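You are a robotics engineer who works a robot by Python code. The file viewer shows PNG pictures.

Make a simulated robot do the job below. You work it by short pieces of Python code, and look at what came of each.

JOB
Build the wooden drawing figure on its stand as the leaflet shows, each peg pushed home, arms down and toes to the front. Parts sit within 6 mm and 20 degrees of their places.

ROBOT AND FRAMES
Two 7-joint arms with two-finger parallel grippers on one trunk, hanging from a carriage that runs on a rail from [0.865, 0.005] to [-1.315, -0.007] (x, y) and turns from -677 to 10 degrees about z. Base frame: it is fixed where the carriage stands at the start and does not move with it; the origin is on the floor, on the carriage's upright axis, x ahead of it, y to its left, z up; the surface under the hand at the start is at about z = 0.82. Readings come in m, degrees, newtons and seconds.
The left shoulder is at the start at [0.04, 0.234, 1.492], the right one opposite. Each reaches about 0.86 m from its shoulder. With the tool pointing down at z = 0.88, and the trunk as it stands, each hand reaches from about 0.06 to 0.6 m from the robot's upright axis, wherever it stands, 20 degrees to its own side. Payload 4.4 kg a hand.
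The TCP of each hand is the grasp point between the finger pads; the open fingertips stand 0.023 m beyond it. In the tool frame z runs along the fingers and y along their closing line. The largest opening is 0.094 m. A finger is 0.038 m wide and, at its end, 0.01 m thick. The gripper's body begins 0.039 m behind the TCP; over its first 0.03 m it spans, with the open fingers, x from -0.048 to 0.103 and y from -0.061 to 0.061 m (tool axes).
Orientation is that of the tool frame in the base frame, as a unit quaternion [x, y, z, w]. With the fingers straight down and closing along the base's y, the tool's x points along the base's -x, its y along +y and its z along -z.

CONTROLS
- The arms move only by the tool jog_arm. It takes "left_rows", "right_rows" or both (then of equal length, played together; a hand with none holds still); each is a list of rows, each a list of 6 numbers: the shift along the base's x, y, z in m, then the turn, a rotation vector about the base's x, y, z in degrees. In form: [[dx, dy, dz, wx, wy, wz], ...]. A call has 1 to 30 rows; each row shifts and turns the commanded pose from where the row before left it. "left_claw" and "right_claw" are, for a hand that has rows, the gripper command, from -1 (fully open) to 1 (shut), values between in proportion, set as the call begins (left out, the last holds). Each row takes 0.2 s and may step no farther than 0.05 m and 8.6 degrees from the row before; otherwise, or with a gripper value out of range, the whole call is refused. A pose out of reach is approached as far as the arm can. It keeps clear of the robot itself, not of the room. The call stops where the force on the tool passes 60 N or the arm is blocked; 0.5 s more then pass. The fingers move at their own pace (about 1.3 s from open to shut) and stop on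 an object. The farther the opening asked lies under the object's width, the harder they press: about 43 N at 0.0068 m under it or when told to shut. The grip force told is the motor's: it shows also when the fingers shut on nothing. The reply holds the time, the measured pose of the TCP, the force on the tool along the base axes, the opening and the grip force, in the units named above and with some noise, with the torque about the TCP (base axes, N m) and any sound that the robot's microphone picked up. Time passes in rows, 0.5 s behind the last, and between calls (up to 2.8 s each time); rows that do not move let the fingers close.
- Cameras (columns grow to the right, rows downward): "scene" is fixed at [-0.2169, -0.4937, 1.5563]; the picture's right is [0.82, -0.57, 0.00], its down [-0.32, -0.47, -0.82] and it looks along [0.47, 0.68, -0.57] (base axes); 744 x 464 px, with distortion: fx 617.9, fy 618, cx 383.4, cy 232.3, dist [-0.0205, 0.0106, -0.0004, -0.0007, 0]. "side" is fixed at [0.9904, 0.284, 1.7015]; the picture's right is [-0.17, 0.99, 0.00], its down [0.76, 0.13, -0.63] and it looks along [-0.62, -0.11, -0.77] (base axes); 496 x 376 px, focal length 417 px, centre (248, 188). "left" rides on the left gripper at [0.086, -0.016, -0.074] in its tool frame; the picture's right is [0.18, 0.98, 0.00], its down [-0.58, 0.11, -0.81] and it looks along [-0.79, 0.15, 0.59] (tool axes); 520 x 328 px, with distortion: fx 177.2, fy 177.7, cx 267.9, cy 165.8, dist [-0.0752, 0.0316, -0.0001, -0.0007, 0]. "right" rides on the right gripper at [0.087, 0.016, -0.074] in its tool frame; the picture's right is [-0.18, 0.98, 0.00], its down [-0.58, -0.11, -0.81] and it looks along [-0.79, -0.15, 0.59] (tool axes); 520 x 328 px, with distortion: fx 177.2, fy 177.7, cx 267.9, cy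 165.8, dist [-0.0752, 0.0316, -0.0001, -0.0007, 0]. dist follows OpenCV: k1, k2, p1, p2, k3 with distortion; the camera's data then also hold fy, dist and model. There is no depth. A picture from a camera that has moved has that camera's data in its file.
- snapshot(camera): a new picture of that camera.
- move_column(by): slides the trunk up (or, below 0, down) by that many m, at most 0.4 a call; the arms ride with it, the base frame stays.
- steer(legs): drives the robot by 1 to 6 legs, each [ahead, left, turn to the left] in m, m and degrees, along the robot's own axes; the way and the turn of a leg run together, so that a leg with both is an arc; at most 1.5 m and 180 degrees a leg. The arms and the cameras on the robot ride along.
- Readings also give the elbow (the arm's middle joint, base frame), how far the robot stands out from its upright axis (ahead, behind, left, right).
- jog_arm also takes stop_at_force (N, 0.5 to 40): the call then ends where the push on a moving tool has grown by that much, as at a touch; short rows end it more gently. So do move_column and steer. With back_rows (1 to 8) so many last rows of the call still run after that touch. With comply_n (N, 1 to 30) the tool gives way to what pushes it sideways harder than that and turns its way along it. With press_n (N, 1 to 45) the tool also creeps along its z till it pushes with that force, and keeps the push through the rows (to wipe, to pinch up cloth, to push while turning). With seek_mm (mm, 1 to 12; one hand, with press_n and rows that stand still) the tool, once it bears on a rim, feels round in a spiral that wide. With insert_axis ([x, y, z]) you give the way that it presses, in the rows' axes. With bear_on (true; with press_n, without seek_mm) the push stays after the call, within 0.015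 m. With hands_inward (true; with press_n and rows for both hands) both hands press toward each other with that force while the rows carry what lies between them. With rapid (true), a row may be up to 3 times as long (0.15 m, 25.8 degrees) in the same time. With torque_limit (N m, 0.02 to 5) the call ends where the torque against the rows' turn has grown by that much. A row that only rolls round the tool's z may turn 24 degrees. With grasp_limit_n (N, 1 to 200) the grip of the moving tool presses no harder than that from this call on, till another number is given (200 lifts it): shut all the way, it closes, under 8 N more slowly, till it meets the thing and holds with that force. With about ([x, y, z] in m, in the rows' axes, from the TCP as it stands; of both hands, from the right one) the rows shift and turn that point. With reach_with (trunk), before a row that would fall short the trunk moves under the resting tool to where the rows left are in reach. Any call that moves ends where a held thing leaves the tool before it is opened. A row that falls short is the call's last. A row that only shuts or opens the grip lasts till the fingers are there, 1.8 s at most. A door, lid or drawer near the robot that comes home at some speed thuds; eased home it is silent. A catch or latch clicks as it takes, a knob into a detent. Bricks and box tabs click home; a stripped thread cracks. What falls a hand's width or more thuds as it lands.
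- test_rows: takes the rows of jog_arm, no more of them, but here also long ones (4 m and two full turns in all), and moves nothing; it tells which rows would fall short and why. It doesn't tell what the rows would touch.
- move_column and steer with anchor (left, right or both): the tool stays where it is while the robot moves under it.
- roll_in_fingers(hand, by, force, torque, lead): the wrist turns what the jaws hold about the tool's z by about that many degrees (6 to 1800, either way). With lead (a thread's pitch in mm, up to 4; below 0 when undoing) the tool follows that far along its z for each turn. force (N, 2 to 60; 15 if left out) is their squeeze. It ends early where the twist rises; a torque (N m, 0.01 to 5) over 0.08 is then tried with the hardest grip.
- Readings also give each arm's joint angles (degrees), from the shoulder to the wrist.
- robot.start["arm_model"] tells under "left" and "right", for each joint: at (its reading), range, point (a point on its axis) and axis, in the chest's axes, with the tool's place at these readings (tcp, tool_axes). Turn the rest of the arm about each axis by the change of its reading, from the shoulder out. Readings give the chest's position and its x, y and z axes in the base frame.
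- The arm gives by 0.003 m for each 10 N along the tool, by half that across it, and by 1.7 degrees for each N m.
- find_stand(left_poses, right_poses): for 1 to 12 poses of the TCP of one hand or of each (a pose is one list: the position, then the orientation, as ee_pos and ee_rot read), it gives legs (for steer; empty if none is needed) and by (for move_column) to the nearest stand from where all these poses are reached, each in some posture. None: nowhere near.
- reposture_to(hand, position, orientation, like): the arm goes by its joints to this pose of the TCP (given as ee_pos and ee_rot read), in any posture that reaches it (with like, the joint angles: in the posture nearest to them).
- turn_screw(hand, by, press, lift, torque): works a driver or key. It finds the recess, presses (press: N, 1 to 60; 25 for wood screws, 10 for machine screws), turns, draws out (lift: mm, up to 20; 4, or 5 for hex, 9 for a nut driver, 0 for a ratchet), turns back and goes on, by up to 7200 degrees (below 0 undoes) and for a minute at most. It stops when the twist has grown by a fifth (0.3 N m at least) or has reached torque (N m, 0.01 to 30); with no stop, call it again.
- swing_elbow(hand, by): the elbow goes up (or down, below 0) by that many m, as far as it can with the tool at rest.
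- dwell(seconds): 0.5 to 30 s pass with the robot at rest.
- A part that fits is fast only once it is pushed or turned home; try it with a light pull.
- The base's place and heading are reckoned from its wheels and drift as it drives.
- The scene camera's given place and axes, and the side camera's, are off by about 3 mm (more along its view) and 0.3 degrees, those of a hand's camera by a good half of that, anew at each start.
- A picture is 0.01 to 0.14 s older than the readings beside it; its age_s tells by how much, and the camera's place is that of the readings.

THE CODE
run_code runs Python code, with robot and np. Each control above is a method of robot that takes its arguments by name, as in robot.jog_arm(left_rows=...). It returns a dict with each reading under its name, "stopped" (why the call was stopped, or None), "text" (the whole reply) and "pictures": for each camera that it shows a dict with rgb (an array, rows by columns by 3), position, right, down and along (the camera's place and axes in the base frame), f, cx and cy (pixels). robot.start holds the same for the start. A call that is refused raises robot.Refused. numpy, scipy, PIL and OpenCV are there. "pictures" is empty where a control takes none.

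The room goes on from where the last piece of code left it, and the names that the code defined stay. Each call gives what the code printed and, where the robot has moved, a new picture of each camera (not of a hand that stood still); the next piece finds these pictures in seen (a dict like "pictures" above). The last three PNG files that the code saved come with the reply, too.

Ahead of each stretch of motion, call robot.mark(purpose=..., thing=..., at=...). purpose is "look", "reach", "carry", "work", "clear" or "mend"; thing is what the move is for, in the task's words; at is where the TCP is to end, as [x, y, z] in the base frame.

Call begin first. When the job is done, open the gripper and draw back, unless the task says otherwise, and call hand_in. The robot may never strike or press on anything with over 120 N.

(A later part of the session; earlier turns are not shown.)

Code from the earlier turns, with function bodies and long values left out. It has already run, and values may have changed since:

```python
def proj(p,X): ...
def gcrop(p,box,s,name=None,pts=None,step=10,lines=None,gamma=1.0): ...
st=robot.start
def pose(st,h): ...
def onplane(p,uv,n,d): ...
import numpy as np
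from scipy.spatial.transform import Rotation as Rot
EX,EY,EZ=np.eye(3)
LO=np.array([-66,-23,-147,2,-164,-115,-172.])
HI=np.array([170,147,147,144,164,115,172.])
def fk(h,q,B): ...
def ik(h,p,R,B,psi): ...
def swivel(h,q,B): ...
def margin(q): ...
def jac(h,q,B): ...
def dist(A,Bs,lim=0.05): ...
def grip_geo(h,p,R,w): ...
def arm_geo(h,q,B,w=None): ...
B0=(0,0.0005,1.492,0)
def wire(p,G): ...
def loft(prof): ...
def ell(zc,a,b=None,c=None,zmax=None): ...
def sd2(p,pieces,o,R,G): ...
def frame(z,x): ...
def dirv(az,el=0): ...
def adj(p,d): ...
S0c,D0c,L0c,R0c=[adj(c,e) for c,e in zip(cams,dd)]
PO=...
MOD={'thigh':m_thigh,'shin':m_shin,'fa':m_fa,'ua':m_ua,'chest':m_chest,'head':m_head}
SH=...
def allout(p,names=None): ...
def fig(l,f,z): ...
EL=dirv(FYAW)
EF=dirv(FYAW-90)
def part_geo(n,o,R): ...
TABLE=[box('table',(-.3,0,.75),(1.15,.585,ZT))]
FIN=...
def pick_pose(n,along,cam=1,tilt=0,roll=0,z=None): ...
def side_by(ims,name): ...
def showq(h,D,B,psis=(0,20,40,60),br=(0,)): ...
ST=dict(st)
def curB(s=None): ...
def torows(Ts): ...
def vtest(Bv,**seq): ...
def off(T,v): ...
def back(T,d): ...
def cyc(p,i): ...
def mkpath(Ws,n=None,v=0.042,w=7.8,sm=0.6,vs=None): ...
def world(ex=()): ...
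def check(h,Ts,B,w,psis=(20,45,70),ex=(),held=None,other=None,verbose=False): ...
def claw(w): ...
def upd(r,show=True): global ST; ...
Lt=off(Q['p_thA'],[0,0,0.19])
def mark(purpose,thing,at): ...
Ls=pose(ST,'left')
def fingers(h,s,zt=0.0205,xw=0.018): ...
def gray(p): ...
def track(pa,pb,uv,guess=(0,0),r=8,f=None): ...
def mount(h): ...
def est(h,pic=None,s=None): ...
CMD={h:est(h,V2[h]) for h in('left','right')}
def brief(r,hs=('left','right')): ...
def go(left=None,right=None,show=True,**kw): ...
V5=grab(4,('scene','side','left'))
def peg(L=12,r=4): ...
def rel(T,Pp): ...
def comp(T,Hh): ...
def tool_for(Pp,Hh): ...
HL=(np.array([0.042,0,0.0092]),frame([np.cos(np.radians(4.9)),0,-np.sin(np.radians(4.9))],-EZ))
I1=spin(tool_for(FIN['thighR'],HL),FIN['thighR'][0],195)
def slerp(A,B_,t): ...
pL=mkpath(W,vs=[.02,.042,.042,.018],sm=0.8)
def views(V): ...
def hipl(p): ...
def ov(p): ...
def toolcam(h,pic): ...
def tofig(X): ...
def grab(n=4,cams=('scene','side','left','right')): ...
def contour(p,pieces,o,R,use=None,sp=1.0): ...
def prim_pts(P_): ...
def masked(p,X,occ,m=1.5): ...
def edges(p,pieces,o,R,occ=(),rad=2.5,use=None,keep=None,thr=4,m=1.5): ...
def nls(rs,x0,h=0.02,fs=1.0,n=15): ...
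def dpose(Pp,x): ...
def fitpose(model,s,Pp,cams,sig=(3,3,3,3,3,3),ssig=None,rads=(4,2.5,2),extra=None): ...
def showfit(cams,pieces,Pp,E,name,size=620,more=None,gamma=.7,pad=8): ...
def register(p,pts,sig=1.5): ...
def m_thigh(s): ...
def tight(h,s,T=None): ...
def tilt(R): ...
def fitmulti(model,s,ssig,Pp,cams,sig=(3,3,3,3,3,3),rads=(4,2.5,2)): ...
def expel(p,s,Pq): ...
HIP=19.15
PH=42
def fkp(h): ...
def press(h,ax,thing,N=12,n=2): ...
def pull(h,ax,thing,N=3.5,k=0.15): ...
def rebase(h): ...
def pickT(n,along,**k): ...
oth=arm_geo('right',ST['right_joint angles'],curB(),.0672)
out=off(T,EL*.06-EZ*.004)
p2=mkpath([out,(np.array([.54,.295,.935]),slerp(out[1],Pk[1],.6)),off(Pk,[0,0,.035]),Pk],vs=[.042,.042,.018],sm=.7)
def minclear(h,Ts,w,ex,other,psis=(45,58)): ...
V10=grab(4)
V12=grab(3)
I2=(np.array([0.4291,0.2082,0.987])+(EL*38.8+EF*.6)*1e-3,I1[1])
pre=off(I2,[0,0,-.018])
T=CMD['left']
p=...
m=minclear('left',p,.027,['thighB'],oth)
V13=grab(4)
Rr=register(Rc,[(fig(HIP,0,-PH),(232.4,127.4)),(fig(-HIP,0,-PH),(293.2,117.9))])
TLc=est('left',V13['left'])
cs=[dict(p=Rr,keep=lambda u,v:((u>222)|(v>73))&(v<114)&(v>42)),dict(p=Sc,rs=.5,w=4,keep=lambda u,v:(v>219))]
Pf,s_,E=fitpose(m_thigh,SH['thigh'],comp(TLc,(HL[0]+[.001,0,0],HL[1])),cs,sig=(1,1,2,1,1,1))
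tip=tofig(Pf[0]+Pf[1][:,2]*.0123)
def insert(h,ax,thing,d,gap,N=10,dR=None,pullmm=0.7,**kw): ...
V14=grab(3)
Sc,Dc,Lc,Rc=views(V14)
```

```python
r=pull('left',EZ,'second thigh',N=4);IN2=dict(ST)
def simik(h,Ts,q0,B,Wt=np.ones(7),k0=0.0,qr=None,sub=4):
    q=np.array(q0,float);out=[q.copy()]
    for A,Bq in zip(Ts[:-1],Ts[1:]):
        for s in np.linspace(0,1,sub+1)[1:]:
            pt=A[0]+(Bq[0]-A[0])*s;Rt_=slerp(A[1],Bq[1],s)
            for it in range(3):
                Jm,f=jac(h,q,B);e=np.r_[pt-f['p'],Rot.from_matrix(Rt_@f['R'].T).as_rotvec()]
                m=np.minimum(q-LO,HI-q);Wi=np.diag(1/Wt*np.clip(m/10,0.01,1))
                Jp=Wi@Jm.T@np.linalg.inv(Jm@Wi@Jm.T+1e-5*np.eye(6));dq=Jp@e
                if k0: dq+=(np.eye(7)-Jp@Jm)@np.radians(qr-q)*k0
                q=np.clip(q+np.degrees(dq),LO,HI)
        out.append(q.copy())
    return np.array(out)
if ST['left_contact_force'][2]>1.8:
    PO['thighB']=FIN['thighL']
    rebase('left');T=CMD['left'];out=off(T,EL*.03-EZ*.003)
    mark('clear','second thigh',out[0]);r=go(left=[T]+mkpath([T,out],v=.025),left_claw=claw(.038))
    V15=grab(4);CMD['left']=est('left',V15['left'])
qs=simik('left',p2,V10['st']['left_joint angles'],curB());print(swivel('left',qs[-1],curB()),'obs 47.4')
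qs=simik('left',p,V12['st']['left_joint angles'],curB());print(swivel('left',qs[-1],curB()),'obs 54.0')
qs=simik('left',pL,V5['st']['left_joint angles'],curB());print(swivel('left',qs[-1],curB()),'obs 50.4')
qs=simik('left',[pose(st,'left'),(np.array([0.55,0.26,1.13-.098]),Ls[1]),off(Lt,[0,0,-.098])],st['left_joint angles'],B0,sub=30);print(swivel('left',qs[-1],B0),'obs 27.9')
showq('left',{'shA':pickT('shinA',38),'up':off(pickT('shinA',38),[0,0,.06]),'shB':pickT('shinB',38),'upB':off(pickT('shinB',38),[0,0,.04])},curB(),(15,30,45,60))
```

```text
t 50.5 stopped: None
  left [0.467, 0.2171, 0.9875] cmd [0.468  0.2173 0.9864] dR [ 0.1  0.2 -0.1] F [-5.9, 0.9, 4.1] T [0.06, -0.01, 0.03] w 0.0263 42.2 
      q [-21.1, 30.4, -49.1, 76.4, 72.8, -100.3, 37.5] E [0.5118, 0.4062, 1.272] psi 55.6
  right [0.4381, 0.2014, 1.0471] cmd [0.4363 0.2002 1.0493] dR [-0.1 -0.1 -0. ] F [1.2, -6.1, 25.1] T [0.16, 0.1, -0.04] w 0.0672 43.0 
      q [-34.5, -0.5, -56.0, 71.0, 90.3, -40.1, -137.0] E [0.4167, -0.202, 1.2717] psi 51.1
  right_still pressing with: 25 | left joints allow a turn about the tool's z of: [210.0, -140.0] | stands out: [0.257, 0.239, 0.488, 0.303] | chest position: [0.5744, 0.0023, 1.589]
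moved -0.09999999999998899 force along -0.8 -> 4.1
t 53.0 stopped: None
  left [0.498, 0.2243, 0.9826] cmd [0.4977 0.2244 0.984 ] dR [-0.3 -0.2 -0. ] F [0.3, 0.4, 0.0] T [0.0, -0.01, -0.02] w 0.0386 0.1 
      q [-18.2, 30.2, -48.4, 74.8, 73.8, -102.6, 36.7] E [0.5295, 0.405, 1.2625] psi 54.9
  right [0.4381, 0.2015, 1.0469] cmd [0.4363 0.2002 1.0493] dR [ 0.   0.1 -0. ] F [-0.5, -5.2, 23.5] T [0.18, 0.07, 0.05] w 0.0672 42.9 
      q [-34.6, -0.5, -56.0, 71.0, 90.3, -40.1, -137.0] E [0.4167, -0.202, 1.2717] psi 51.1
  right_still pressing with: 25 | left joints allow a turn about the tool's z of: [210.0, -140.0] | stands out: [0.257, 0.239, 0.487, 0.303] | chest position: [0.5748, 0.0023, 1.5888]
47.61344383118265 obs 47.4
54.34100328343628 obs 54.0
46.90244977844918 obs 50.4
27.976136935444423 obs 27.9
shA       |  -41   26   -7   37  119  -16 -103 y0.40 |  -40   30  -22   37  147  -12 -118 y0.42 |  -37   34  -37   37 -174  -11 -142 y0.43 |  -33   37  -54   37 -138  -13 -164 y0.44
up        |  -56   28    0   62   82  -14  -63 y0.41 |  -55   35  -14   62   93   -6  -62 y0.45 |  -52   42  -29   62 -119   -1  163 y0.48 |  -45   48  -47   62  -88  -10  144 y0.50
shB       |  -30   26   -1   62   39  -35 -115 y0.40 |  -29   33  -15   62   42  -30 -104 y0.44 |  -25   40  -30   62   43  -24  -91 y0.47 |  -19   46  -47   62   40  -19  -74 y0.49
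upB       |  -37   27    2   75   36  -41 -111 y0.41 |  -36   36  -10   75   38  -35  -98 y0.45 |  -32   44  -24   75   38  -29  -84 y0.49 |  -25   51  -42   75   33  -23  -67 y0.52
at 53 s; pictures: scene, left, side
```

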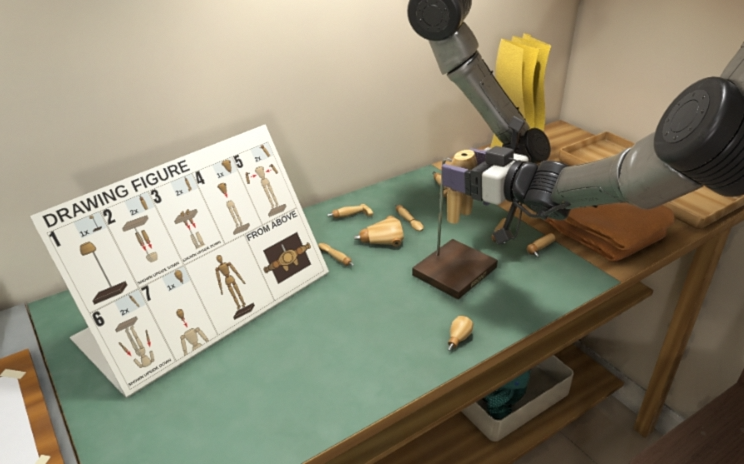

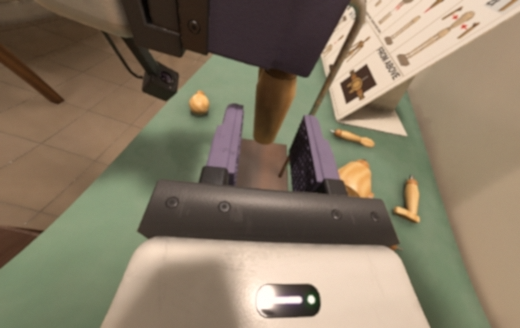

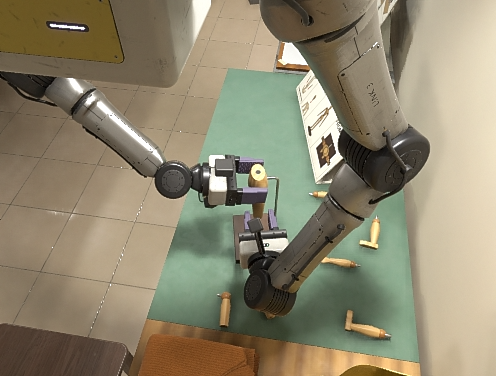

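```python
def simcheck(h,Ts,w,ex=(),held=None,other=None,q0=None,B=None,pr=0,extra=()):
    B=B or curB();qs=simik(h,Ts,ST[h+'_joint angles'] if q0 is None else q0,B);Wd=world(ex)+list(extra);bg=ba=bp=bo=(9,);K=lambda x:x[0]
    for i,(T,q) in enumerate(zip(Ts,qs)):
        oth=(other[i] if isinstance(other[0],list) else other) if other else []
        g_=grip_geo(h,*T,w);a_=arm_geo(h,q,B)
        bg=min(bg,dist(g_,Wd)+(i,),dist([a for a in g_ if a[1] not in('tip','finger')],TABLE)+(i,),key=K);ba=min(ba,dist(a_,Wd+TABLE,.1)+(i,),key=K)
        if held: pg=part_geo(held[0],*comp(T,held[1]));bp=min(bp,dist(pg,Wd)+(i,),key=K);g_=g_+pg
        bo=min(bo,dist(g_+a_,oth,.1)+(i,),key=K)
    err=max(np.linalg.norm(fk(h,q,B)['p']-T[0]) for q,T in zip(qs,Ts));r=np.array(torows(Ts))
    print(h,'n',len(r),'step %.3f %.1f'%(np.linalg.norm(r[:,:3],axis=1).max(),np.linalg.norm(r[:,3:],axis=1).max()),'err %.4f'%err,'maxdq %.0f'%np.abs(np.diff(qs,axis=0)).max(),'minmargin %.0f'%min(margin(q) for q in qs),'min|q6| %.0f'%np.abs(qs[:,5]).min(),'qend',np.round(qs[-1]).astype(int),'psi %.0f'%swivel(h,qs[-1],B),'\n    grip',bg,'arm',ba,'part',bp,'other',bo)
    if pr: print(np.round(qs[::pr]).astype(int))
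    return qs,min(bg[0],ba[0],bp[0],bo[0])
TL_=82.5
FIN['shinR']=(fig(-HIP,0,-PH-TL_),frame(EZ,EF));FIN['shinL']=(fig(HIP,0,-PH-TL_),frame(EZ,EF))
for n in('shinA','shinB'):
    o,R=PO[n];c=o-R[:,2]*.035;z=dirv(np.degrees(np.arctan2(R[1,2],R[0,2])),3.5);PO[n]=(c+z*.035,frame(z,R[:,0]));print(c)
oth=arm_geo('right',ST['right_joint angles'],curB(),.0672)
T=CMD['left']
for tl,rl in((0,0),(4,0),(0,5),(4,5)):
    Pk=pickT('shinA',38,tilt=tl,roll=rl);Hs=rel(Pk,PO['shinA']);I=tool_for(FIN['shinR'],Hs);pre=off(I,[0,0,-.018])
    print(tl,rl,Pk[1][:,2],I[1][:,2])
    pa=mkpath([T,(np.array([.50,.33,.955]),slerp(T[1],Pk[1],.3)),(np.array([.385,.48,.905]),slerp(T[1],Pk[1],.8)),off(Pk,[0,0,.022]),Pk],vs=[.042,.042,.03,.016],sm=.7)
    qs,_=simcheck('left',pa,.04,['shinA'],other=oth,pr=2 if tl==rl==0 else 0)
    pb=mkpath([Pk,off(Pk,[0,0,.022]),(np.array([.385,.48,.905]),slerp(I[1],Pk[1],.8)),(np.array([.51,.33,.905]),slerp(I[1],Pk[1],.3)),off(pre,EL*.075),pre],vs=[.018,.03,.042,.042,.02],sm=.7)
    simcheck('left',pb,.023,['shinA'],('shinA',Hs),oth,qs[-1])
    print(vtest(None,left=pa[2::2]+[pa[-1]]+pb[2::2]+[pb[-1]]))
```

```text
[0.368  0.4983 0.8314]
[0.6265 0.4798 0.8319]
0 0 [ 0.  0. -1.] [-0.9723 -0.2257 -0.061 ]
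left n 15 step 0.034 7.6 err 0.0017 maxdq 12 minmargin 12 min|q6| 1 qend [-34  37 -52  38  36  13  18] psi 58 
    grip (0.0121, 'tip', 'thighB', 1) arm (0.0038, 'elbow', 'wall', 9) part (9,) other (0.0265, 'tip', 'tip', 0)
[[ -18   30  -48   75   74 -103   37]
 [ -20   34  -48   78   70  -98   34]
 [ -23   41  -46   83   63  -86   28]
 [ -30   47  -44   84   56  -68   24]
 [ -39   50  -42   81   48  -46   20]
 [ -45   48  -40   71   41  -23   17]
 [ -44   42  -40   55   37   -1   13]
 [ -35   38  -50   40   36   12   17]]
left n 19 step 0.033 7.6 err 0.0000 maxdq 12 minmargin 18 min|q6| 2 qend [-12  13 -51  34  65 -92  15] psi 53 
    grip (0.006, 'pod', 'uaB', 15) arm (0.0114, 'elbow', 'wall', 6) part (0.0075, 'shinA', 'plate', 15) other (0.0216, 'cam', 'tip', 19)
every row is in reach
4 0 [-0.0693  0.0075 -0.9976] [-0.9741 -0.2261  0.0087]
left n 15 step 0.034 7.3 err 0.0017 maxdq 11 minmargin 12 min|q6| 3 qend [-33  39 -55  41  42   8  16] psi 61 
    grip (0.0121, 'tip', 'thighB', 1) arm (0.0046, 'elbow', 'wall', 9) part (9,) other (0.0265, 'tip', 'tip', 0)
left n 19 step 0.033 7.6 err 0.0000 maxdq 13 minmargin 16 min|q6| 2 qend [ -8   8 -52  20  66 -93   9] psi 53 
    grip (-0.0011, 'pod', 'uaB', 15) arm (0.0061, 'wrist', 'uaB', 18) part (0.0075, 'shinA', 'plate', 15) other (0.0294, 'cam', 'tip', 19)
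every row is in reach
0 5 [-0.0094 -0.0866 -0.9962] [-0.9489 -0.3097 -0.0608]
left n 15 step 0.034 7.5 err 0.0017 maxdq 33 minmargin 12 min|q6| 7 qend [-22  39 -92  33  66  25  20] psi 92 
    grip (0.0121, 'tip', 'thighB', 1) arm (0.0035, 'elbow', 'wall', 9) part (9,) other (0.0265, 'tip', 'tip', 0)
left n 19 step 0.033 7.6 err 0.0362 maxdq 49 minmargin 0 min|q6| 2 qend [   9   12 -138   34  153  -68    5] psi 137 
    grip (0.006, 'pod', 'uaB', 15) arm (-0.0453, 'fore', 'yellow', 12) part (0.0075, 'shinA', 'plate', 15) other (0.0208, 'cam', 'tip', 19)
every row is in reach
4 5 [-0.0785 -0.0791 -0.9938] [-0.9506 -0.3101  0.0087]
left n 14 step 0.037 7.8 err 0.0017 maxdq 40 minmargin 12 min|q6| 7 qend [-39  29 -14  37 112 -20 -91] psi 22 
    grip (0.0119, 'tip', 'thighB', 1) arm (0.0043, 'elbow', 'wall', 8) part (9,) other (0.0265, 'tip', 'tip', 0)
left n 19 step 0.033 7.6 err 0.0000 maxdq 48 minmargin 18 min|q6| 7 qend [ -7  10 -64  20  82 -90   8] psi 64 
    grip (-0.0011, 'pod', 'uaB', 15) arm (0.0004, 'elbow', 'wall', 5) part (0.0075, 'shinA', 'plate', 15) other (0.0285, 'cam', 'tip', 19)
every row is in reach
at 53 s; pictures: scene, side
```

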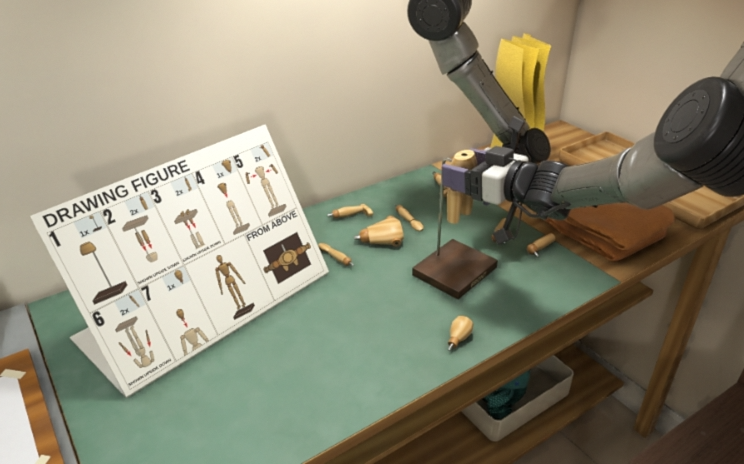

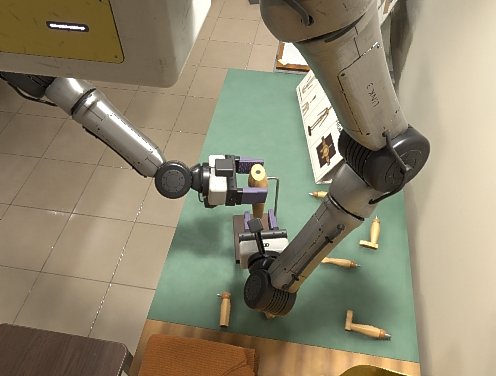

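```python
q_=toolcam('left',V15['left']);print('rail edge',onplane(q_,(267,189),[0,0,1],-.039),'body edge',onplane(q_,(267,241),[0,0,1],-.055))
def mk_shA(tl,rl,al=39):
    Pk=pickT('shinA',al,tilt=tl,roll=rl);Hs=rel(Pk,PO['shinA']);I=tool_for(FIN['shinR'],Hs);pre=off(I,[0,0,-.017])
    pa=mkpath([T,(np.array([.515,.27,.925]),slerp(T[1],Pk[1],.12)),(np.array([.45,.42,.895]),slerp(T[1],Pk[1],.45)),(np.array([.385,.49,.885]),slerp(T[1],Pk[1],.75)),off(Pk,[0,0,.018]),Pk],vs=[.035,.042,.03,.03,.016],sm=.7)
    pb=mkpath([Pk,off(Pk,[0,0,.02]),(np.array([.385,.49,.89]),slerp(I[1],Pk[1],.75)),(np.array([.48,.41,.90]),slerp(I[1],Pk[1],.45)),(pre[0]+EL*.07-EF*.01+EZ*.004,slerp(I[1],Pk[1],.08)),off(pre,EL*.04),pre],vs=[.018,.03,.042,.042,.02,.015],sm=.7)
    return Pk,Hs,I,pa,pb
for tl,rl in((-3,0),(-3,-2),(-3,-4)):
    Pk,Hs,I,pa,pb=mk_shA(tl,rl);print('==',tl,rl,dist(grip_geo('left',*I,.033),world(['shinA'])+oth))
    for dps in(-5,0,5):
        q0=ik('left',*T,curB(),55+dps)[0]
        qs,_=simcheck('left',pa,.04,['shinA'],other=oth,q0=q0)
        simcheck('left',pb,.023,['shinA'],('shinA',Hs),oth,qs[-1])
```

```text
rail edge [ 0.0229 -0.005  -0.039 ] body edge [ 0.0034 -0.0014 -0.055 ]
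== -3 0 (0.0006, 'cam', 'tip')
left n 16 step 0.041 7.6 err 0.0000 maxdq 16 minmargin 9 min|q6| 6 qend [-29  38 -69  35  61  21   7] psi 72 
    grip (0.015, 'tip', 'thighB', 1) arm (0.0268, 'elbow', 'wall', 10) part (9,) other (0.0265, 'tip', 'tip', 0)
left n 18 step 0.042 7.8 err 0.0000 maxdq 24 minmargin 17 min|q6| 4 qend [-17  12 -37  40  51 -95  16] psi 39 
    grip (0.0111, 'cam', 'thighB', 18) arm (0.0248, 'wrist', 'uaB', 16) part (0.0085, 'shinA', 'plate', 16) other (0.0172, 'cam', 'tip', 18)
left n 16 step 0.041 7.6 err 0.0000 maxdq 13 minmargin 12 min|q6| 5 qend [-31  38 -64  35  54  20  10] psi 68 
    grip (0.015, 'tip', 'thighB', 1) arm (0.0202, 'elbow', 'wall', 10) part (9,) other (0.0265, 'tip', 'tip', 0)
left n 18 step 0.042 7.8 err 0.0000 maxdq 15 minmargin 19 min|q6| 3 qend [-16  14 -44  40  58 -93  17] psi 46 
    grip (0.0111, 'cam', 'thighB', 18) arm (0.024, 'wrist', 'uaB', 16) part (0.0085, 'shinA', 'plate', 16) other (0.0172, 'cam', 'tip', 18)
left n 16 step 0.041 7.6 err 0.0000 maxdq 11 minmargin 16 min|q6| 4 qend [-32  37 -59  35  47  19  12] psi 63 
    grip (0.015, 'tip', 'thighB', 1) arm (0.0151, 'elbow', 'wall', 10) part (9,) other (0.0265, 'tip', 'tip', 0)
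left n 18 step 0.042 7.8 err 0.0000 maxdq 12 minmargin 21 min|q6| 3 qend [-14  15 -50  40  64 -91  18] psi 52 
    grip (0.0111, 'cam', 'thighB', 18) arm (0.0171, 'elbow', 'wall', 6) part (0.0085, 'shinA', 'plate', 16) other (0.0172, 'cam', 'tip', 18)
== -3 -2 (0.0008, 'cam', 'tip')
left n 16 step 0.041 7.6 err 0.0000 maxdq 12 minmargin 9 min|q6| 1 qend [-35  36 -51  37  47  16   7] psi 57 
    grip (0.015, 'tip', 'thighB', 1) arm (0.0266, 'elbow', 'wall', 10) part (9,) other (0.0265, 'tip', 'tip', 0)
left n 18 step 0.042 7.8 err 0.0000 maxdq 13 minmargin 17 min|q6| 1 qend [-16  13 -40  40  52 -95  17] psi 42 
    grip (0.0111, 'pod', 'plate', 16) arm (0.0226, 'wrist', 'uaB', 16) part (0.0085, 'shinA', 'plate', 16) other (0.0175, 'cam', 'tip', 18)
left n 16 step 0.041 7.6 err 0.0000 maxdq 11 minmargin 12 min|q6| 1 qend [-36  35 -47  37  40  15  11] psi 53 
    grip (0.015, 'tip', 'thighB', 1) arm (0.0201, 'elbow', 'wall', 10) part (9,) other (0.0265, 'tip', 'tip', 0)
left n 18 step 0.042 7.8 err 0.0000 maxdq 13 minmargin 19 min|q6| 1 qend [-15  14 -46  40  58 -93  18] psi 48 
    grip (0.0111, 'pod', 'plate', 16) arm (0.0218, 'wrist', 'uaB', 16) part (0.0085, 'shinA', 'plate', 16) other (0.0175, 'cam', 'tip', 18)
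left n 16 step 0.041 7.6 err 0.0000 maxdq 11 minmargin 16 min|q6| 1 qend [-36  35 -44  37  34  15  14] psi 50 
    grip (0.015, 'tip', 'thighB', 1) arm (0.0152, 'elbow', 'wall', 10) part (9,) other (0.0265, 'tip', 'tip', 0)
left n 18 step 0.042 7.8 err 0.0000 maxdq 12 minmargin 21 min|q6| 1 qend [-14  15 -52  40  63 -91  19] psi 53 
    grip (0.0111, 'pod', 'plate', 16) arm (0.016, 'elbow', 'wall', 6) part (0.0085, 'shinA', 'plate', 16) other (0.0175, 'cam', 'tip', 18)
== -3 -4 (0.0011, 'cam', 'tip')
left n 16 step 0.041 7.6 err 0.0000 maxdq 11 minmargin 9 min|q6| 2 qend [-38  33 -38  38  34  13   9] psi 44 
    grip (0.015, 'tip', 'thighB', 1) arm (0.0267, 'elbow', 'wall', 10) part (9,) other (0.0265, 'tip', 'tip', 0)
left n 18 step 0.041 7.8 err 0.0000 maxdq 13 minmargin 17 min|q6| 4 qend [-16  12 -42  40  52 -95  17] psi 43 
    grip (0.0111, 'pod', 'plate', 16) arm (0.0206, 'wrist', 'uaB', 16) part (0.0085, 'shinA', 'plate', 16) other (0.0178, 'cam', 'tip', 18)
left n 16 step 0.041 7.6 err 0.0000 maxdq 11 minmargin 12 min|q6| 2 qend [-39  33 -35  38  27  12  13] psi 42 
    grip (0.015, 'tip', 'thighB', 1) arm (0.0202, 'elbow', 'wall', 10) part (9,) other (0.0265, 'tip', 'tip', 0)
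left n 18 step 0.041 7.8 err 0.0000 maxdq 13 minmargin 19 min|q6| 3 qend [-15  14 -47  40  57 -93  19] psi 49 
    grip (0.0111, 'pod', 'plate', 16) arm (0.0198, 'wrist', 'uaB', 17) part (0.0085, 'shinA', 'plate', 16) other (0.0178, 'cam', 'tip', 18)
left n 16 step 0.041 7.6 err 0.0000 maxdq 11 minmargin 16 min|q6| 2 qend [-39  32 -32  38  21  12  17] psi 39 
    grip (0.015, 'tip', 'thighB', 1) arm (0.0154, 'elbow', 'wall', 10) part (9,) other (0.0265, 'tip', 'tip', 0)
left n 18 step 0.041 7.8 err 0.0000 maxdq 13 minmargin 20 min|q6| 3 qend [-13  15 -52  40  62 -92  20] psi 54 
    grip (0.0111, 'pod', 'plate', 16) arm (0.016, 'elbow', 'wall', 6) part (0.0085, 'shinA', 'plate', 16) other (0.0178, 'cam', 'tip', 18)
at 53 s; pictures: none, as the robot has not moved
```

```python
def pickT(n,along,z=0.8445,**k): return off(pick_pose(n,along,z=z,**k),[.001,.001,0])
Pk,Hs,I,pa,pb=mk_shA(-2,-2.5,40)
Pk=off(Pk,[0,0,.0025])
pa=mkpath([T,(np.array([.515,.27,.925]),slerp(T[1],Pk[1],.12)),(np.array([.45,.42,.895]),slerp(T[1],Pk[1],.45)),(np.array([.387,.49,.885]),slerp(T[1],Pk[1],.75)),off(Pk,[0,0,.018]),Pk],vs=[.035,.042,.03,.03,.014],sm=.7)
qs,m=simcheck('left',pa,.042,['shinA'],other=oth);print([dist(grip_geo('left',*T_,.042),part_geo('shinA',*PO['shinA'])) for T_ in pa[-6:]])
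tx=robot.test_rows(left_rows=torows(pa))['text'];print(tx)
assert m>0.012 and tx.startswith('every')
mark('reach','shin',Pk[0]);r=go(left=pa,left_claw=claw(.042))
V16=grab(3);Sc,Dc,Lc,Rc=views(V16)
side_by([gcrop(Sc,(305,160,395,240),7,gamma=.7,lines=wire(Sc,fingers('left',ST,.022))),gcrop(Lc,(190,30,350,200),5,lines=allout(Lc,['shinA']),gamma=.7)],'a.png')
```

```text
left n 16 step 0.041 7.6 err 0.0017 maxdq 11 minmargin 12 min|q6| 0 qend [-38  35 -42  40  36  12  10] psi 49 
    grip (0.0156, 'tip', 'thighB', 1) arm (0.0201, 'elbow', 'wall', 10) part (9,) other (0.0269, 'tip', 'tip', 0)
[(0.0202, 'tip', 'shinA'), (0.0173, 'tip', 'shinA'), (0.014, 'tip', 'shinA'), (0.0088, 'tip', 'shinA'), (0.0079, 'tip', 'shinA'), (0.008, 'tip', 'shinA')]
every row is in reach
t 56.7 stopped: None
  left [0.3749, 0.4993, 0.8483] cmd [0.3735 0.4983 0.847 ] dR [-0.1 -0.   0.1] F [0.4, 0.3, -0.1] T [-0.02, -0.03, -0.02] w 0.0424 0.2 
      q [-37.7, 35.5, -41.5, 40.1, 35.8, 11.5, 10.9] E [0.4339, 0.4363, 1.324] psi 48.8
  right [0.438, 0.2015, 1.0468] cmd [0.4363 0.2002 1.0493] dR [ 0.  -0.1 -0.1] F [-0.9, -4.6, 23.7] T [0.14, 0.05, 0.03] w 0.0672 42.8 
      q [-34.6, -0.5, -55.9, 70.9, 90.3, -40.1, -137.1] E [0.4194, -0.2025, 1.271] psi 51.0
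  right_still pressing with: 25 | left joints allow a turn about the tool's z of: [250.0, -180.0] | stands out: [0.257, 0.317, 0.546, 0.303] | chest position: [0.5749, 0.0024, 1.5888]
at 57 s; pictures: scene, left, side, a.png
```

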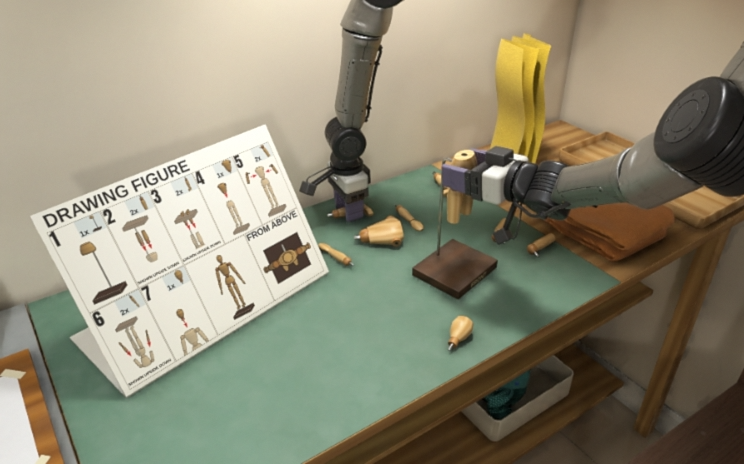

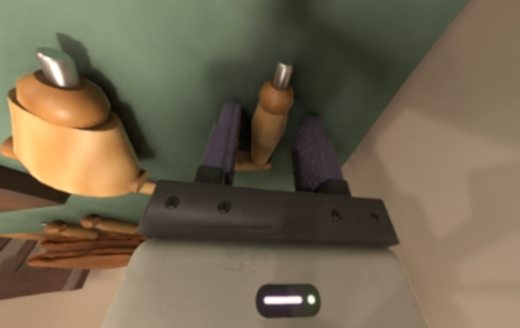

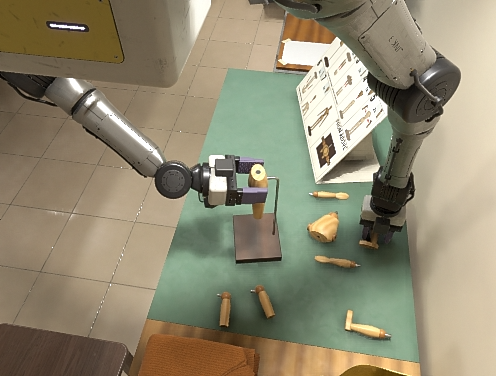

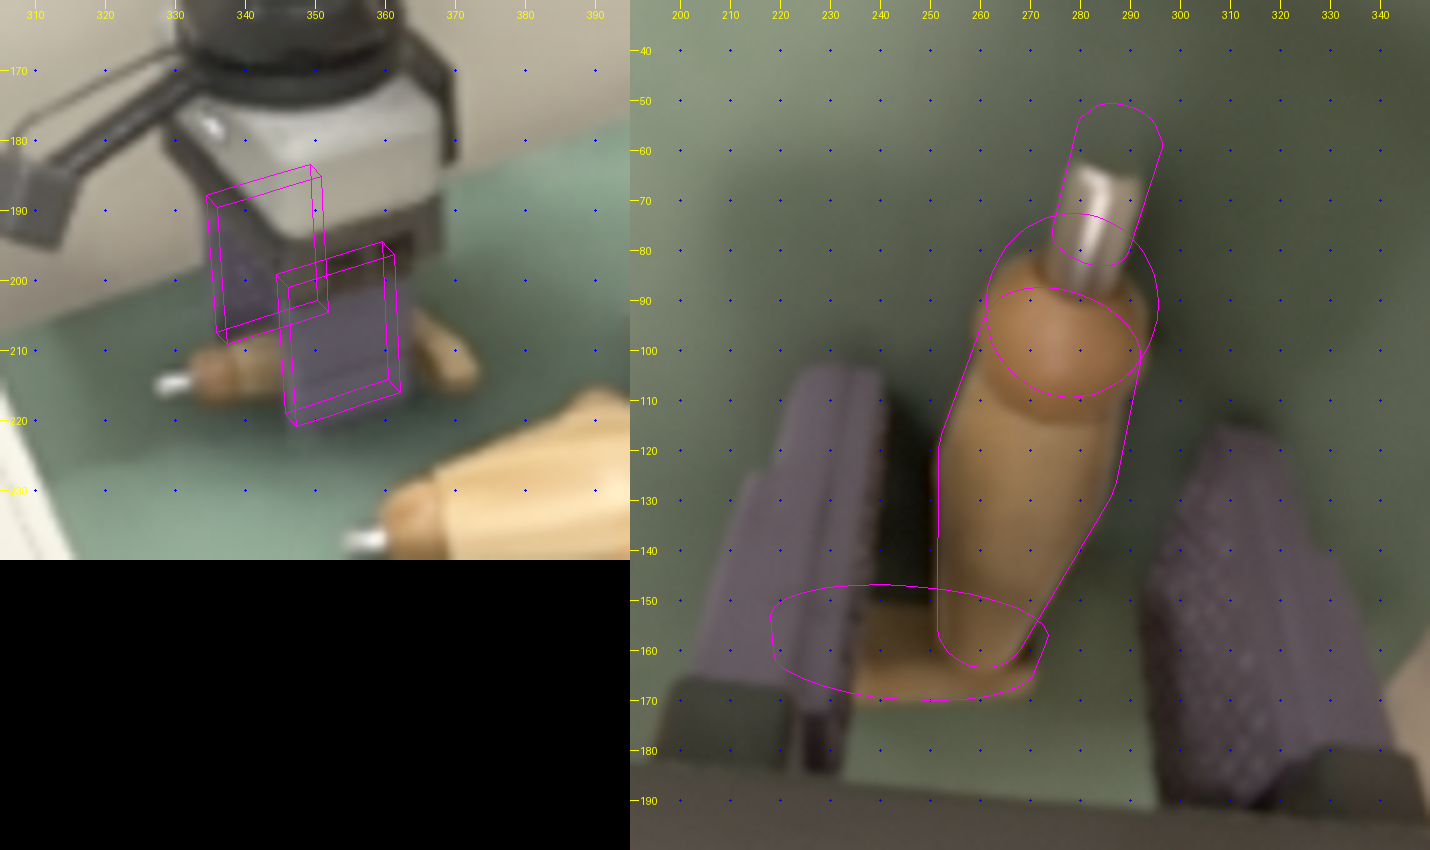

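```python
def settle_close(h,V,z,thing,dxy=(0,0),**kw):
    T=est(h,V[h]);T=((T[0]*2+fkp(h)+CMD[h][0])/4,CMD[h][1]);print('now',T[0],fkp(h));T2=(np.r_[T[0][:2]+dxy,z],T[1])
    mark('reach',thing,T2[0]);return go(**{h:[T,T2,T2],h+'_claw':1},**kw)
r=settle_close('left',V16,0.8452,'shin',(0.001,-.0008))
V17=grab(4);Sc,Dc,Lc,Rc=views(V17)
side_by([gcrop(Sc,(315,185,385,235),8,gamma=.7),gcrop(Lc,(215,40,325,190),6,gamma=.7),gcrop(Dc,(345,215,400,260),8,gamma=.7)],'a.png')
```

```text
now [0.3756 0.4986 0.8475] [0.3768 0.4991 0.847 ]
t 57.8 stopped: None
  left [0.3762, 0.4982, 0.8457] cmd [0.3766 0.4978 0.8452] dR [-0.1 -0.   0.1] F [0.0, -0.1, 0.6] T [-0.03, 0.0, 0.01] w 0.0197 42.6 
      q [-37.2, 35.2, -41.9, 39.5, 35.7, 11.5, 11.1] E [0.4371, 0.4342, 1.3195] psi 49.0
  right [0.438, 0.2015, 1.0468] cmd [0.4363 0.2002 1.0493] dR [ 0.  -0.1 -0.1] F [-0.3, -3.9, 22.9] T [0.16, 0.08, 0.04] w 0.0672 43.3 
      q [-34.6, -0.5, -55.9, 70.9, 90.3, -40.1, -137.1] E [0.4194, -0.2025, 1.271] psi 51.0
  right_still pressing with: 25 | left joints allow a turn about the tool's z of: [250.0, -180.0] | stands out: [0.257, 0.316, 0.545, 0.303] | chest position: [0.5749, 0.0024, 1.5888]
at 58 s; pictures: scene, left, side, a.png
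```

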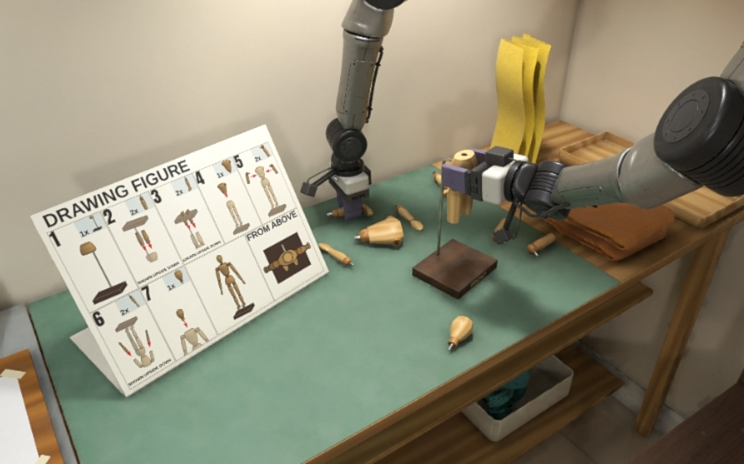

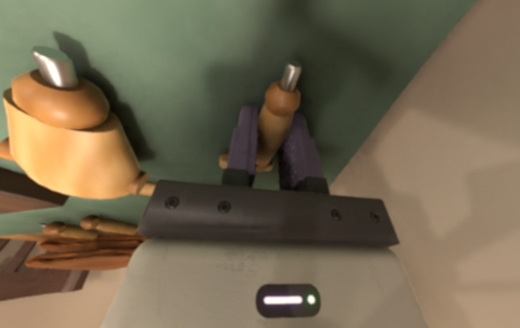

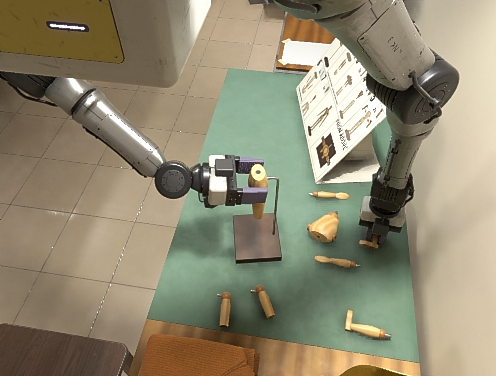

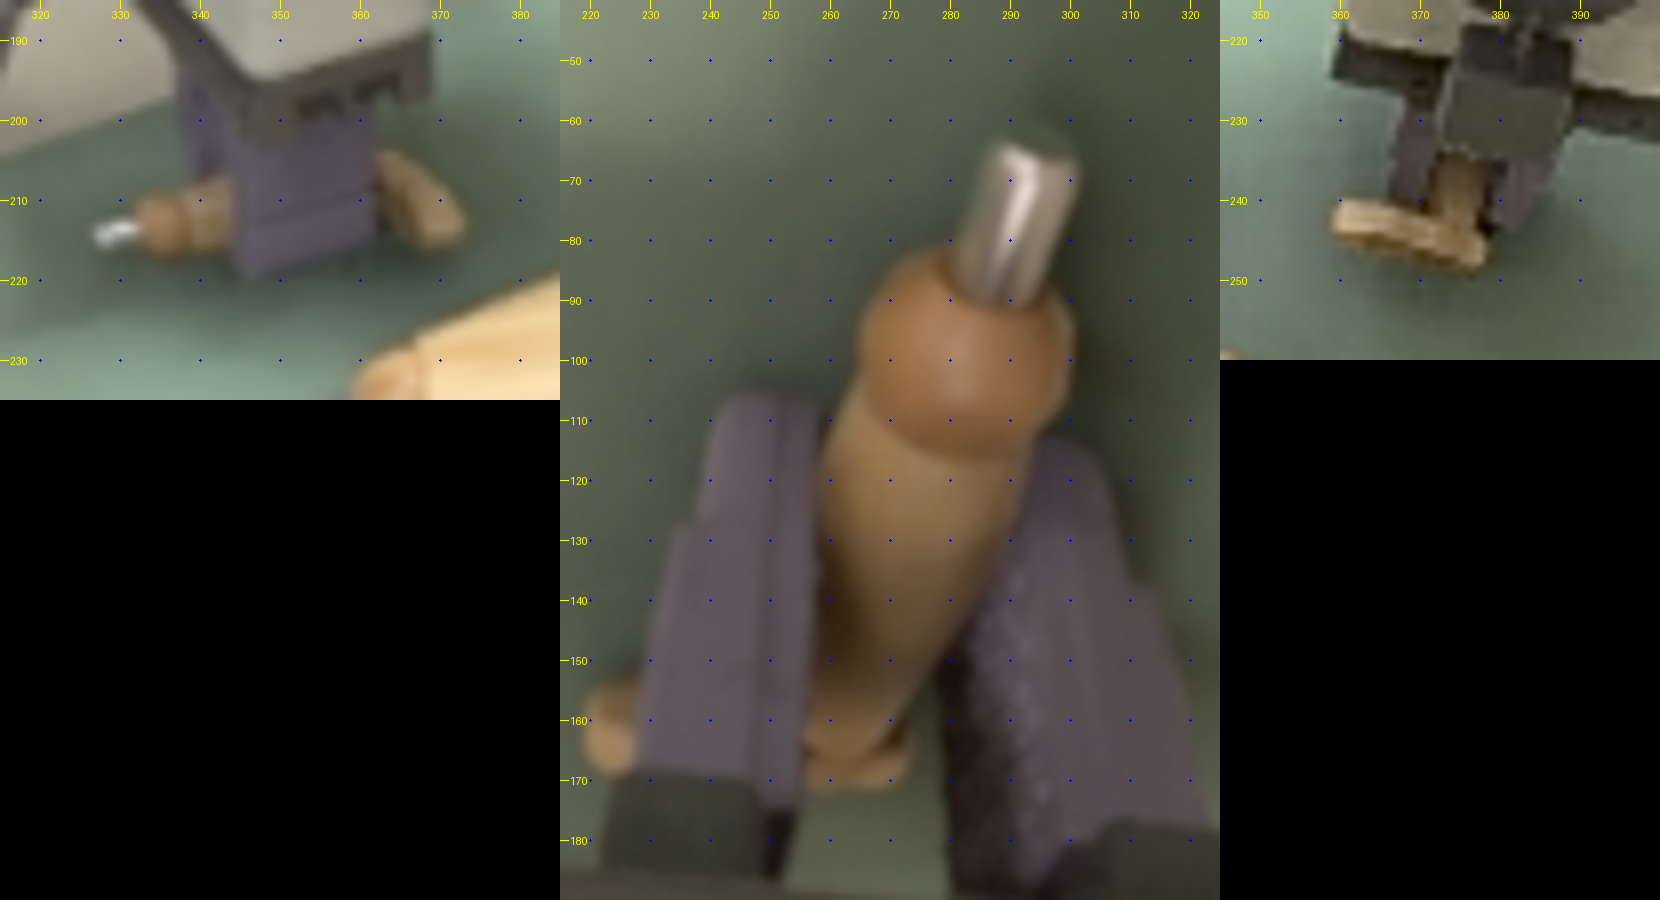

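```python
def m_shin(s):
    rb,zc,r0,rm,zm,r1,L,ft,fl,fw,fc,pl,pr=s; z0=-(zc+rb*0.45)
    return [peg(pl,pr),ell(-zc,rb,zmax=0),loft([(z0,r0),(-zm,rm),(-L,r1)]),loft([(-L,fl,fw,fc),(-L-ft,fl,fw,fc)])]
MOD['shin']=m_shin
pegpts=lambda pts,i,j: (lambda p,s,Pq: sd2(p,[peg(s[i],s[j])],*Pq,np.array(pts))*4)
tipex=lambda uv,i: (lambda p,s,Pq: (proj(p,Pq[0]+Pq[1][:,2]*s[i]*1e-3)[0]-uv)*3)
def lcam(V,h='left'):
    T_=est(h,V[h],V['st']);q=dict(V[h]);q['position']=T_[0]+T_[1]@MP[h];q['right'],q['down'],q['along']=(T_[1]@mount(h)[1]).T;return q
MP={'left':np.array([.0852,-.0165,-.0738]),'right':np.array([.085,.0163,-.0738])}
o,R=PO['shinA']
cs=[dict(p=S0c,rs=.5,use=[1,2,3],cs=.7,ex=tipex((327.3,215),11)),dict(p=D0c,rs=.5,use=[1,2,3],cs=.7,ex=tipex((376.6,215),11)),dict(p=L0c,use=[1,2,3],rs=.7,cs=.7,ex=tipex((276.5,5.8),11)),dict(p=lcam(V16),rs=1.3,use=[1,2,3],cs=.5,keep=lambda u,v:u>238)]
Pf2,s2,E,cc=fitmulti(m_shin,[9.2,7.8,8,10.5,28,6.5,69,11,23,9,11,12,3.8],[.7,.7,.7,.3,3,1,3,1,2,2,2,1,.3],(o-R[:,2]*.003,R),cs,sig=(2,2,.7,3,2,2));print(s2,Pf2[0],Pf2[1][:,2],Pf2[1][:,0])
showfit(cc,m_shin(s2),Pf2,E,'a.png',size=480)
SH['shin']=s2;TLc=est('left',V17['left'])
sh=np.r_[cc[3]['p']['position']-cs[3]['p']['position'],0,0,0]
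cs2=[dict(p=adj(lcam(V17),sh),rs=1.5,keep=lambda u,v:((v<112)&(v>66))|((v>164)&(u>258))|(u<226))]
Pf3,_,E=fitpose(m_shin,s2,Pf2,cs2,sig=(2,2,.5,3,.7,5));print(Pf3[0],Pf3[1][:,2]);HS=rel(TLc,Pf3);print(HS)
showfit(cs2,m_shin(s2),Pf3,E,'b.png')
```

```text
cam shifts [[-1.0, 1.1, 0.7], [-0.0, -0.1, 0.2], [-0.9, -0.7, -0.4], [4.6, -0.0, -5.1]]
[ 8.4972  7.8335  7.6591 10.2969 28.0109  5.8302 71.4603  6.864  21.6711  6.9736 10.6418 14.8754  3.8   ] [0.3358 0.5003 0.8383] [-0.9887  0.0977  0.114 ] [-0.1004 -0.9948 -0.0189]
[0.3354 0.5032 0.8374] [-0.9875  0.118   0.1043]
(array([0.0414, 0.0001, 0.0068]), array([[ 0.0113, -0.1387,  0.9903],
       [-0.9988,  0.0455,  0.0178],
       [-0.0475, -0.9893, -0.138 ]]))
at 58 s; pictures: a.png, b.png
```

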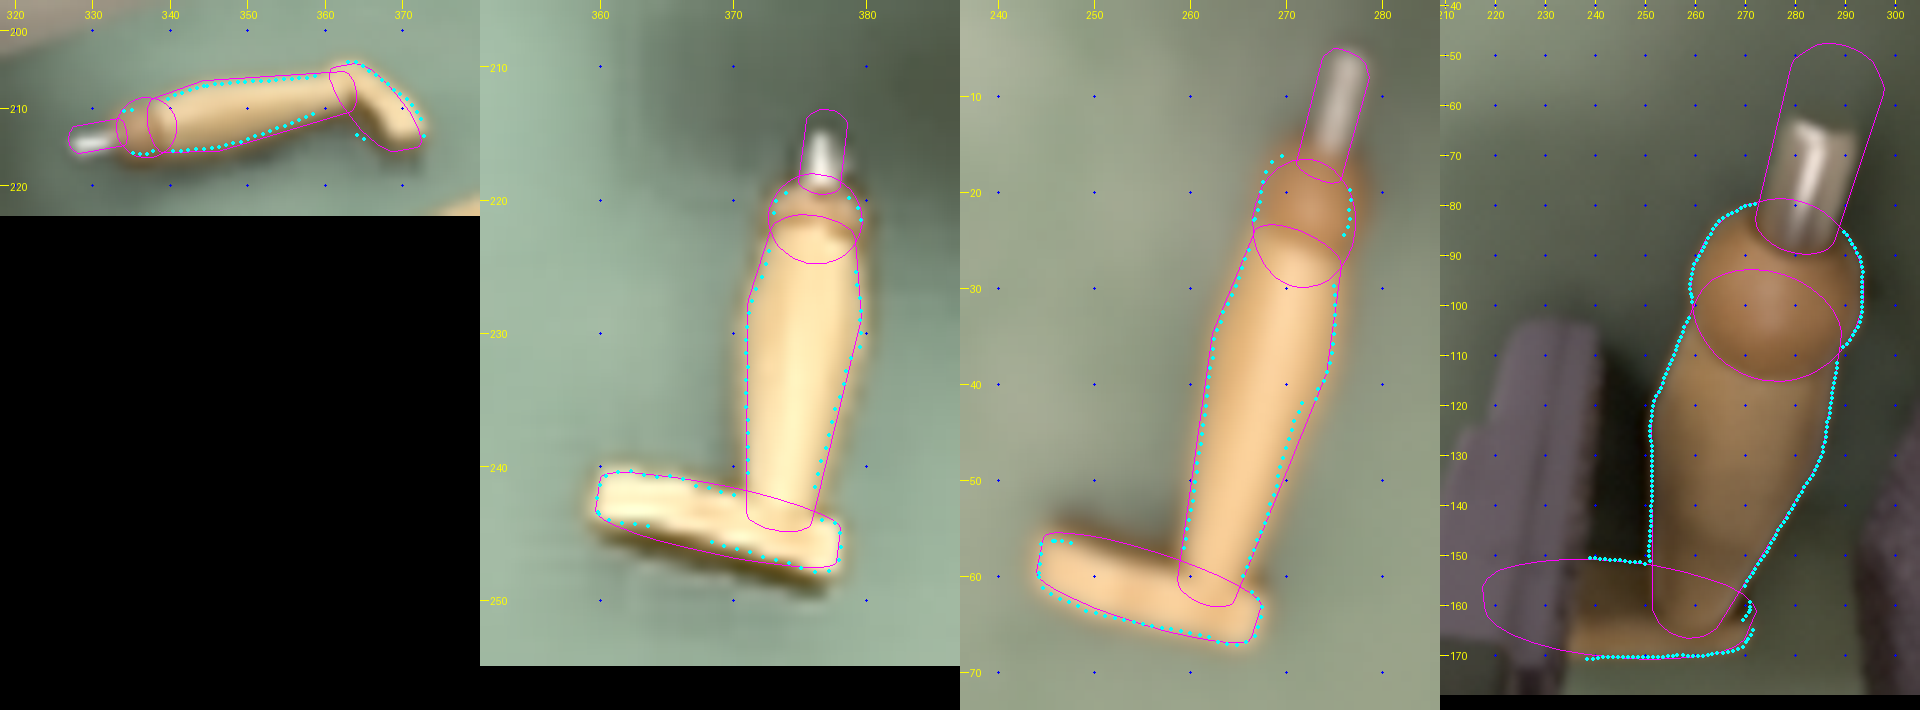

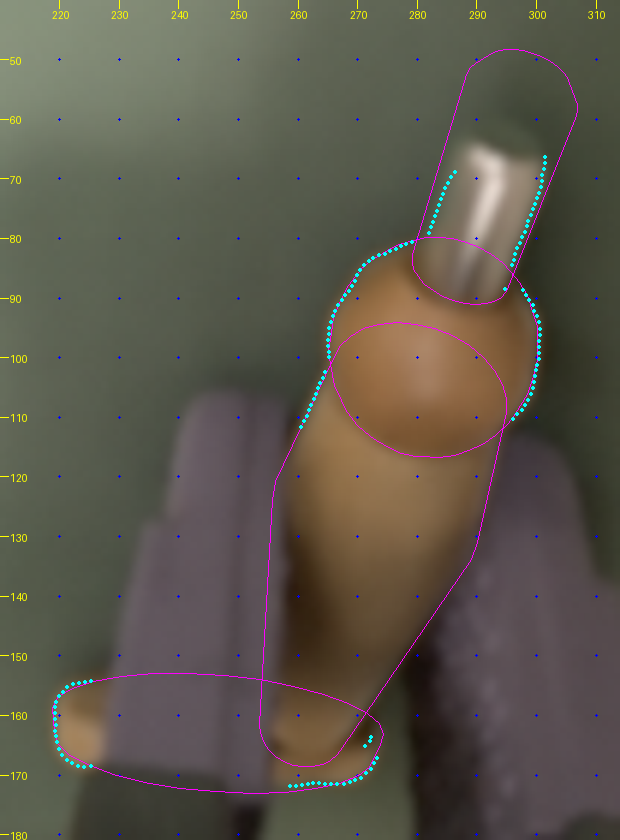

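```python
def tcam(V,h='left'):
    q=dict(V[h]);q['position']=MP[h];q['right'],q['down'],q['along']=mount(h)[1].T;return q
def Hprior(x0,zm,depth,tl,xdir): 
    z=np.array([np.cos(np.radians(tl)),0,-np.sin(np.radians(tl))]);return np.array([(x0-zm)*1e-3,0,depth*1e-3])+z*zm*1e-3,frame(z,xdir)
# thigh 1 by the same method, as a reference
c1=[dict(p=tcam(V5),rs=1.5,keep=lambda u,v:((v<116)&(v>66))|(v>170))]
H1,s1,E=fitpose(m_thigh,SH['thigh'],Hprior(43,31,844.3-820.5-13.7,5.2,-EZ),c1,sig=(3,3,.05,.01,.05,4),ssig=np.array([.5,.5,.5,.3,1,.5,3,.3,.3]));print('thigh',H1[0],H1[1][:,2],s1)
Tin=(np.array([0.4291,0.2082,0.987]),I1[1]);print('root at insertion',tofig(comp(Tin,H1)[0]),tilt(comp(Tin,H1)[1]))
c1=[dict(p=tcam(V12),rs=1.5,keep=lambda u,v:((v<116)&(v>66))|(v>170))]
H2,s1,E=fitpose(m_thigh,SH['thigh'],Hprior(43,31,845-820.5-13.7,5.2,-EZ),c1,sig=(3,3,.05,.01,.05,4),ssig=np.array([.5,.5,.5,.3,1,.5,3,.3,.3]));print('thigh2',H2[0],H2[1][:,2],s1)
Tin=(np.array([0.4675,0.2172,0.9876]),I1[1]);print('root at insertion',tofig(comp(Tin,H2)[0]),tilt(comp(Tin,H2)[1]))
c2=[dict(p=tcam(V17),rs=1.5,keep=lambda u,v:((v<112)&(v>66))|((v>164)&(u>258))|(u<226))]
HS,s2,E=fitpose(m_shin,[9.2,8.3,8.2,10.4,29,6.3,71,11,23,9,11,12.3,3.5],Hprior(41,29,14.4,7.3,-EY),c2,sig=(3,3,.05,2,.05,4),ssig=np.array([.5,.5,.5,.1,1,.5,2,1,2,2,2,.1,.4]));print(HS,s2);SH['shin']=s2
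showfit(c2,m_shin(s2),HS,E,'b.png')
```

```text
thigh [0.0428 0.0001 0.0073] [ 0.9958 -0.013  -0.0906] [11.3209  9.478  10.8237 13.9433 30.5767 11.4444 79.8817 12.3     1.7962]
root at insertion [-17.4154  -1.0968 -43.2251] [0.3131 0.7404]
thigh2 [0.0427 0.0007 0.008 ] [ 0.9958  0.0137 -0.0906] [11.2949  9.3926 10.5808 13.9123 30.7492 10.4075 81.617  12.2888  0.3043]
root at insertion [ 21.3159  -1.1473 -42.7213] [ 0.2867 -0.7878]
(array([0.0399, 0.0018, 0.0107]), array([[ 0.0124, -0.1274,  0.9918],
       [-0.9975,  0.0678,  0.0212],
       [-0.0699, -0.9895, -0.1262]])) [ 9.6251  7.668   9.1402 10.4329 28.7497  6.3    73.7695 13.5472 23.9173  5.5115 11.5148 12.2956  0.5717]
at 58 s; pictures: b.png
```

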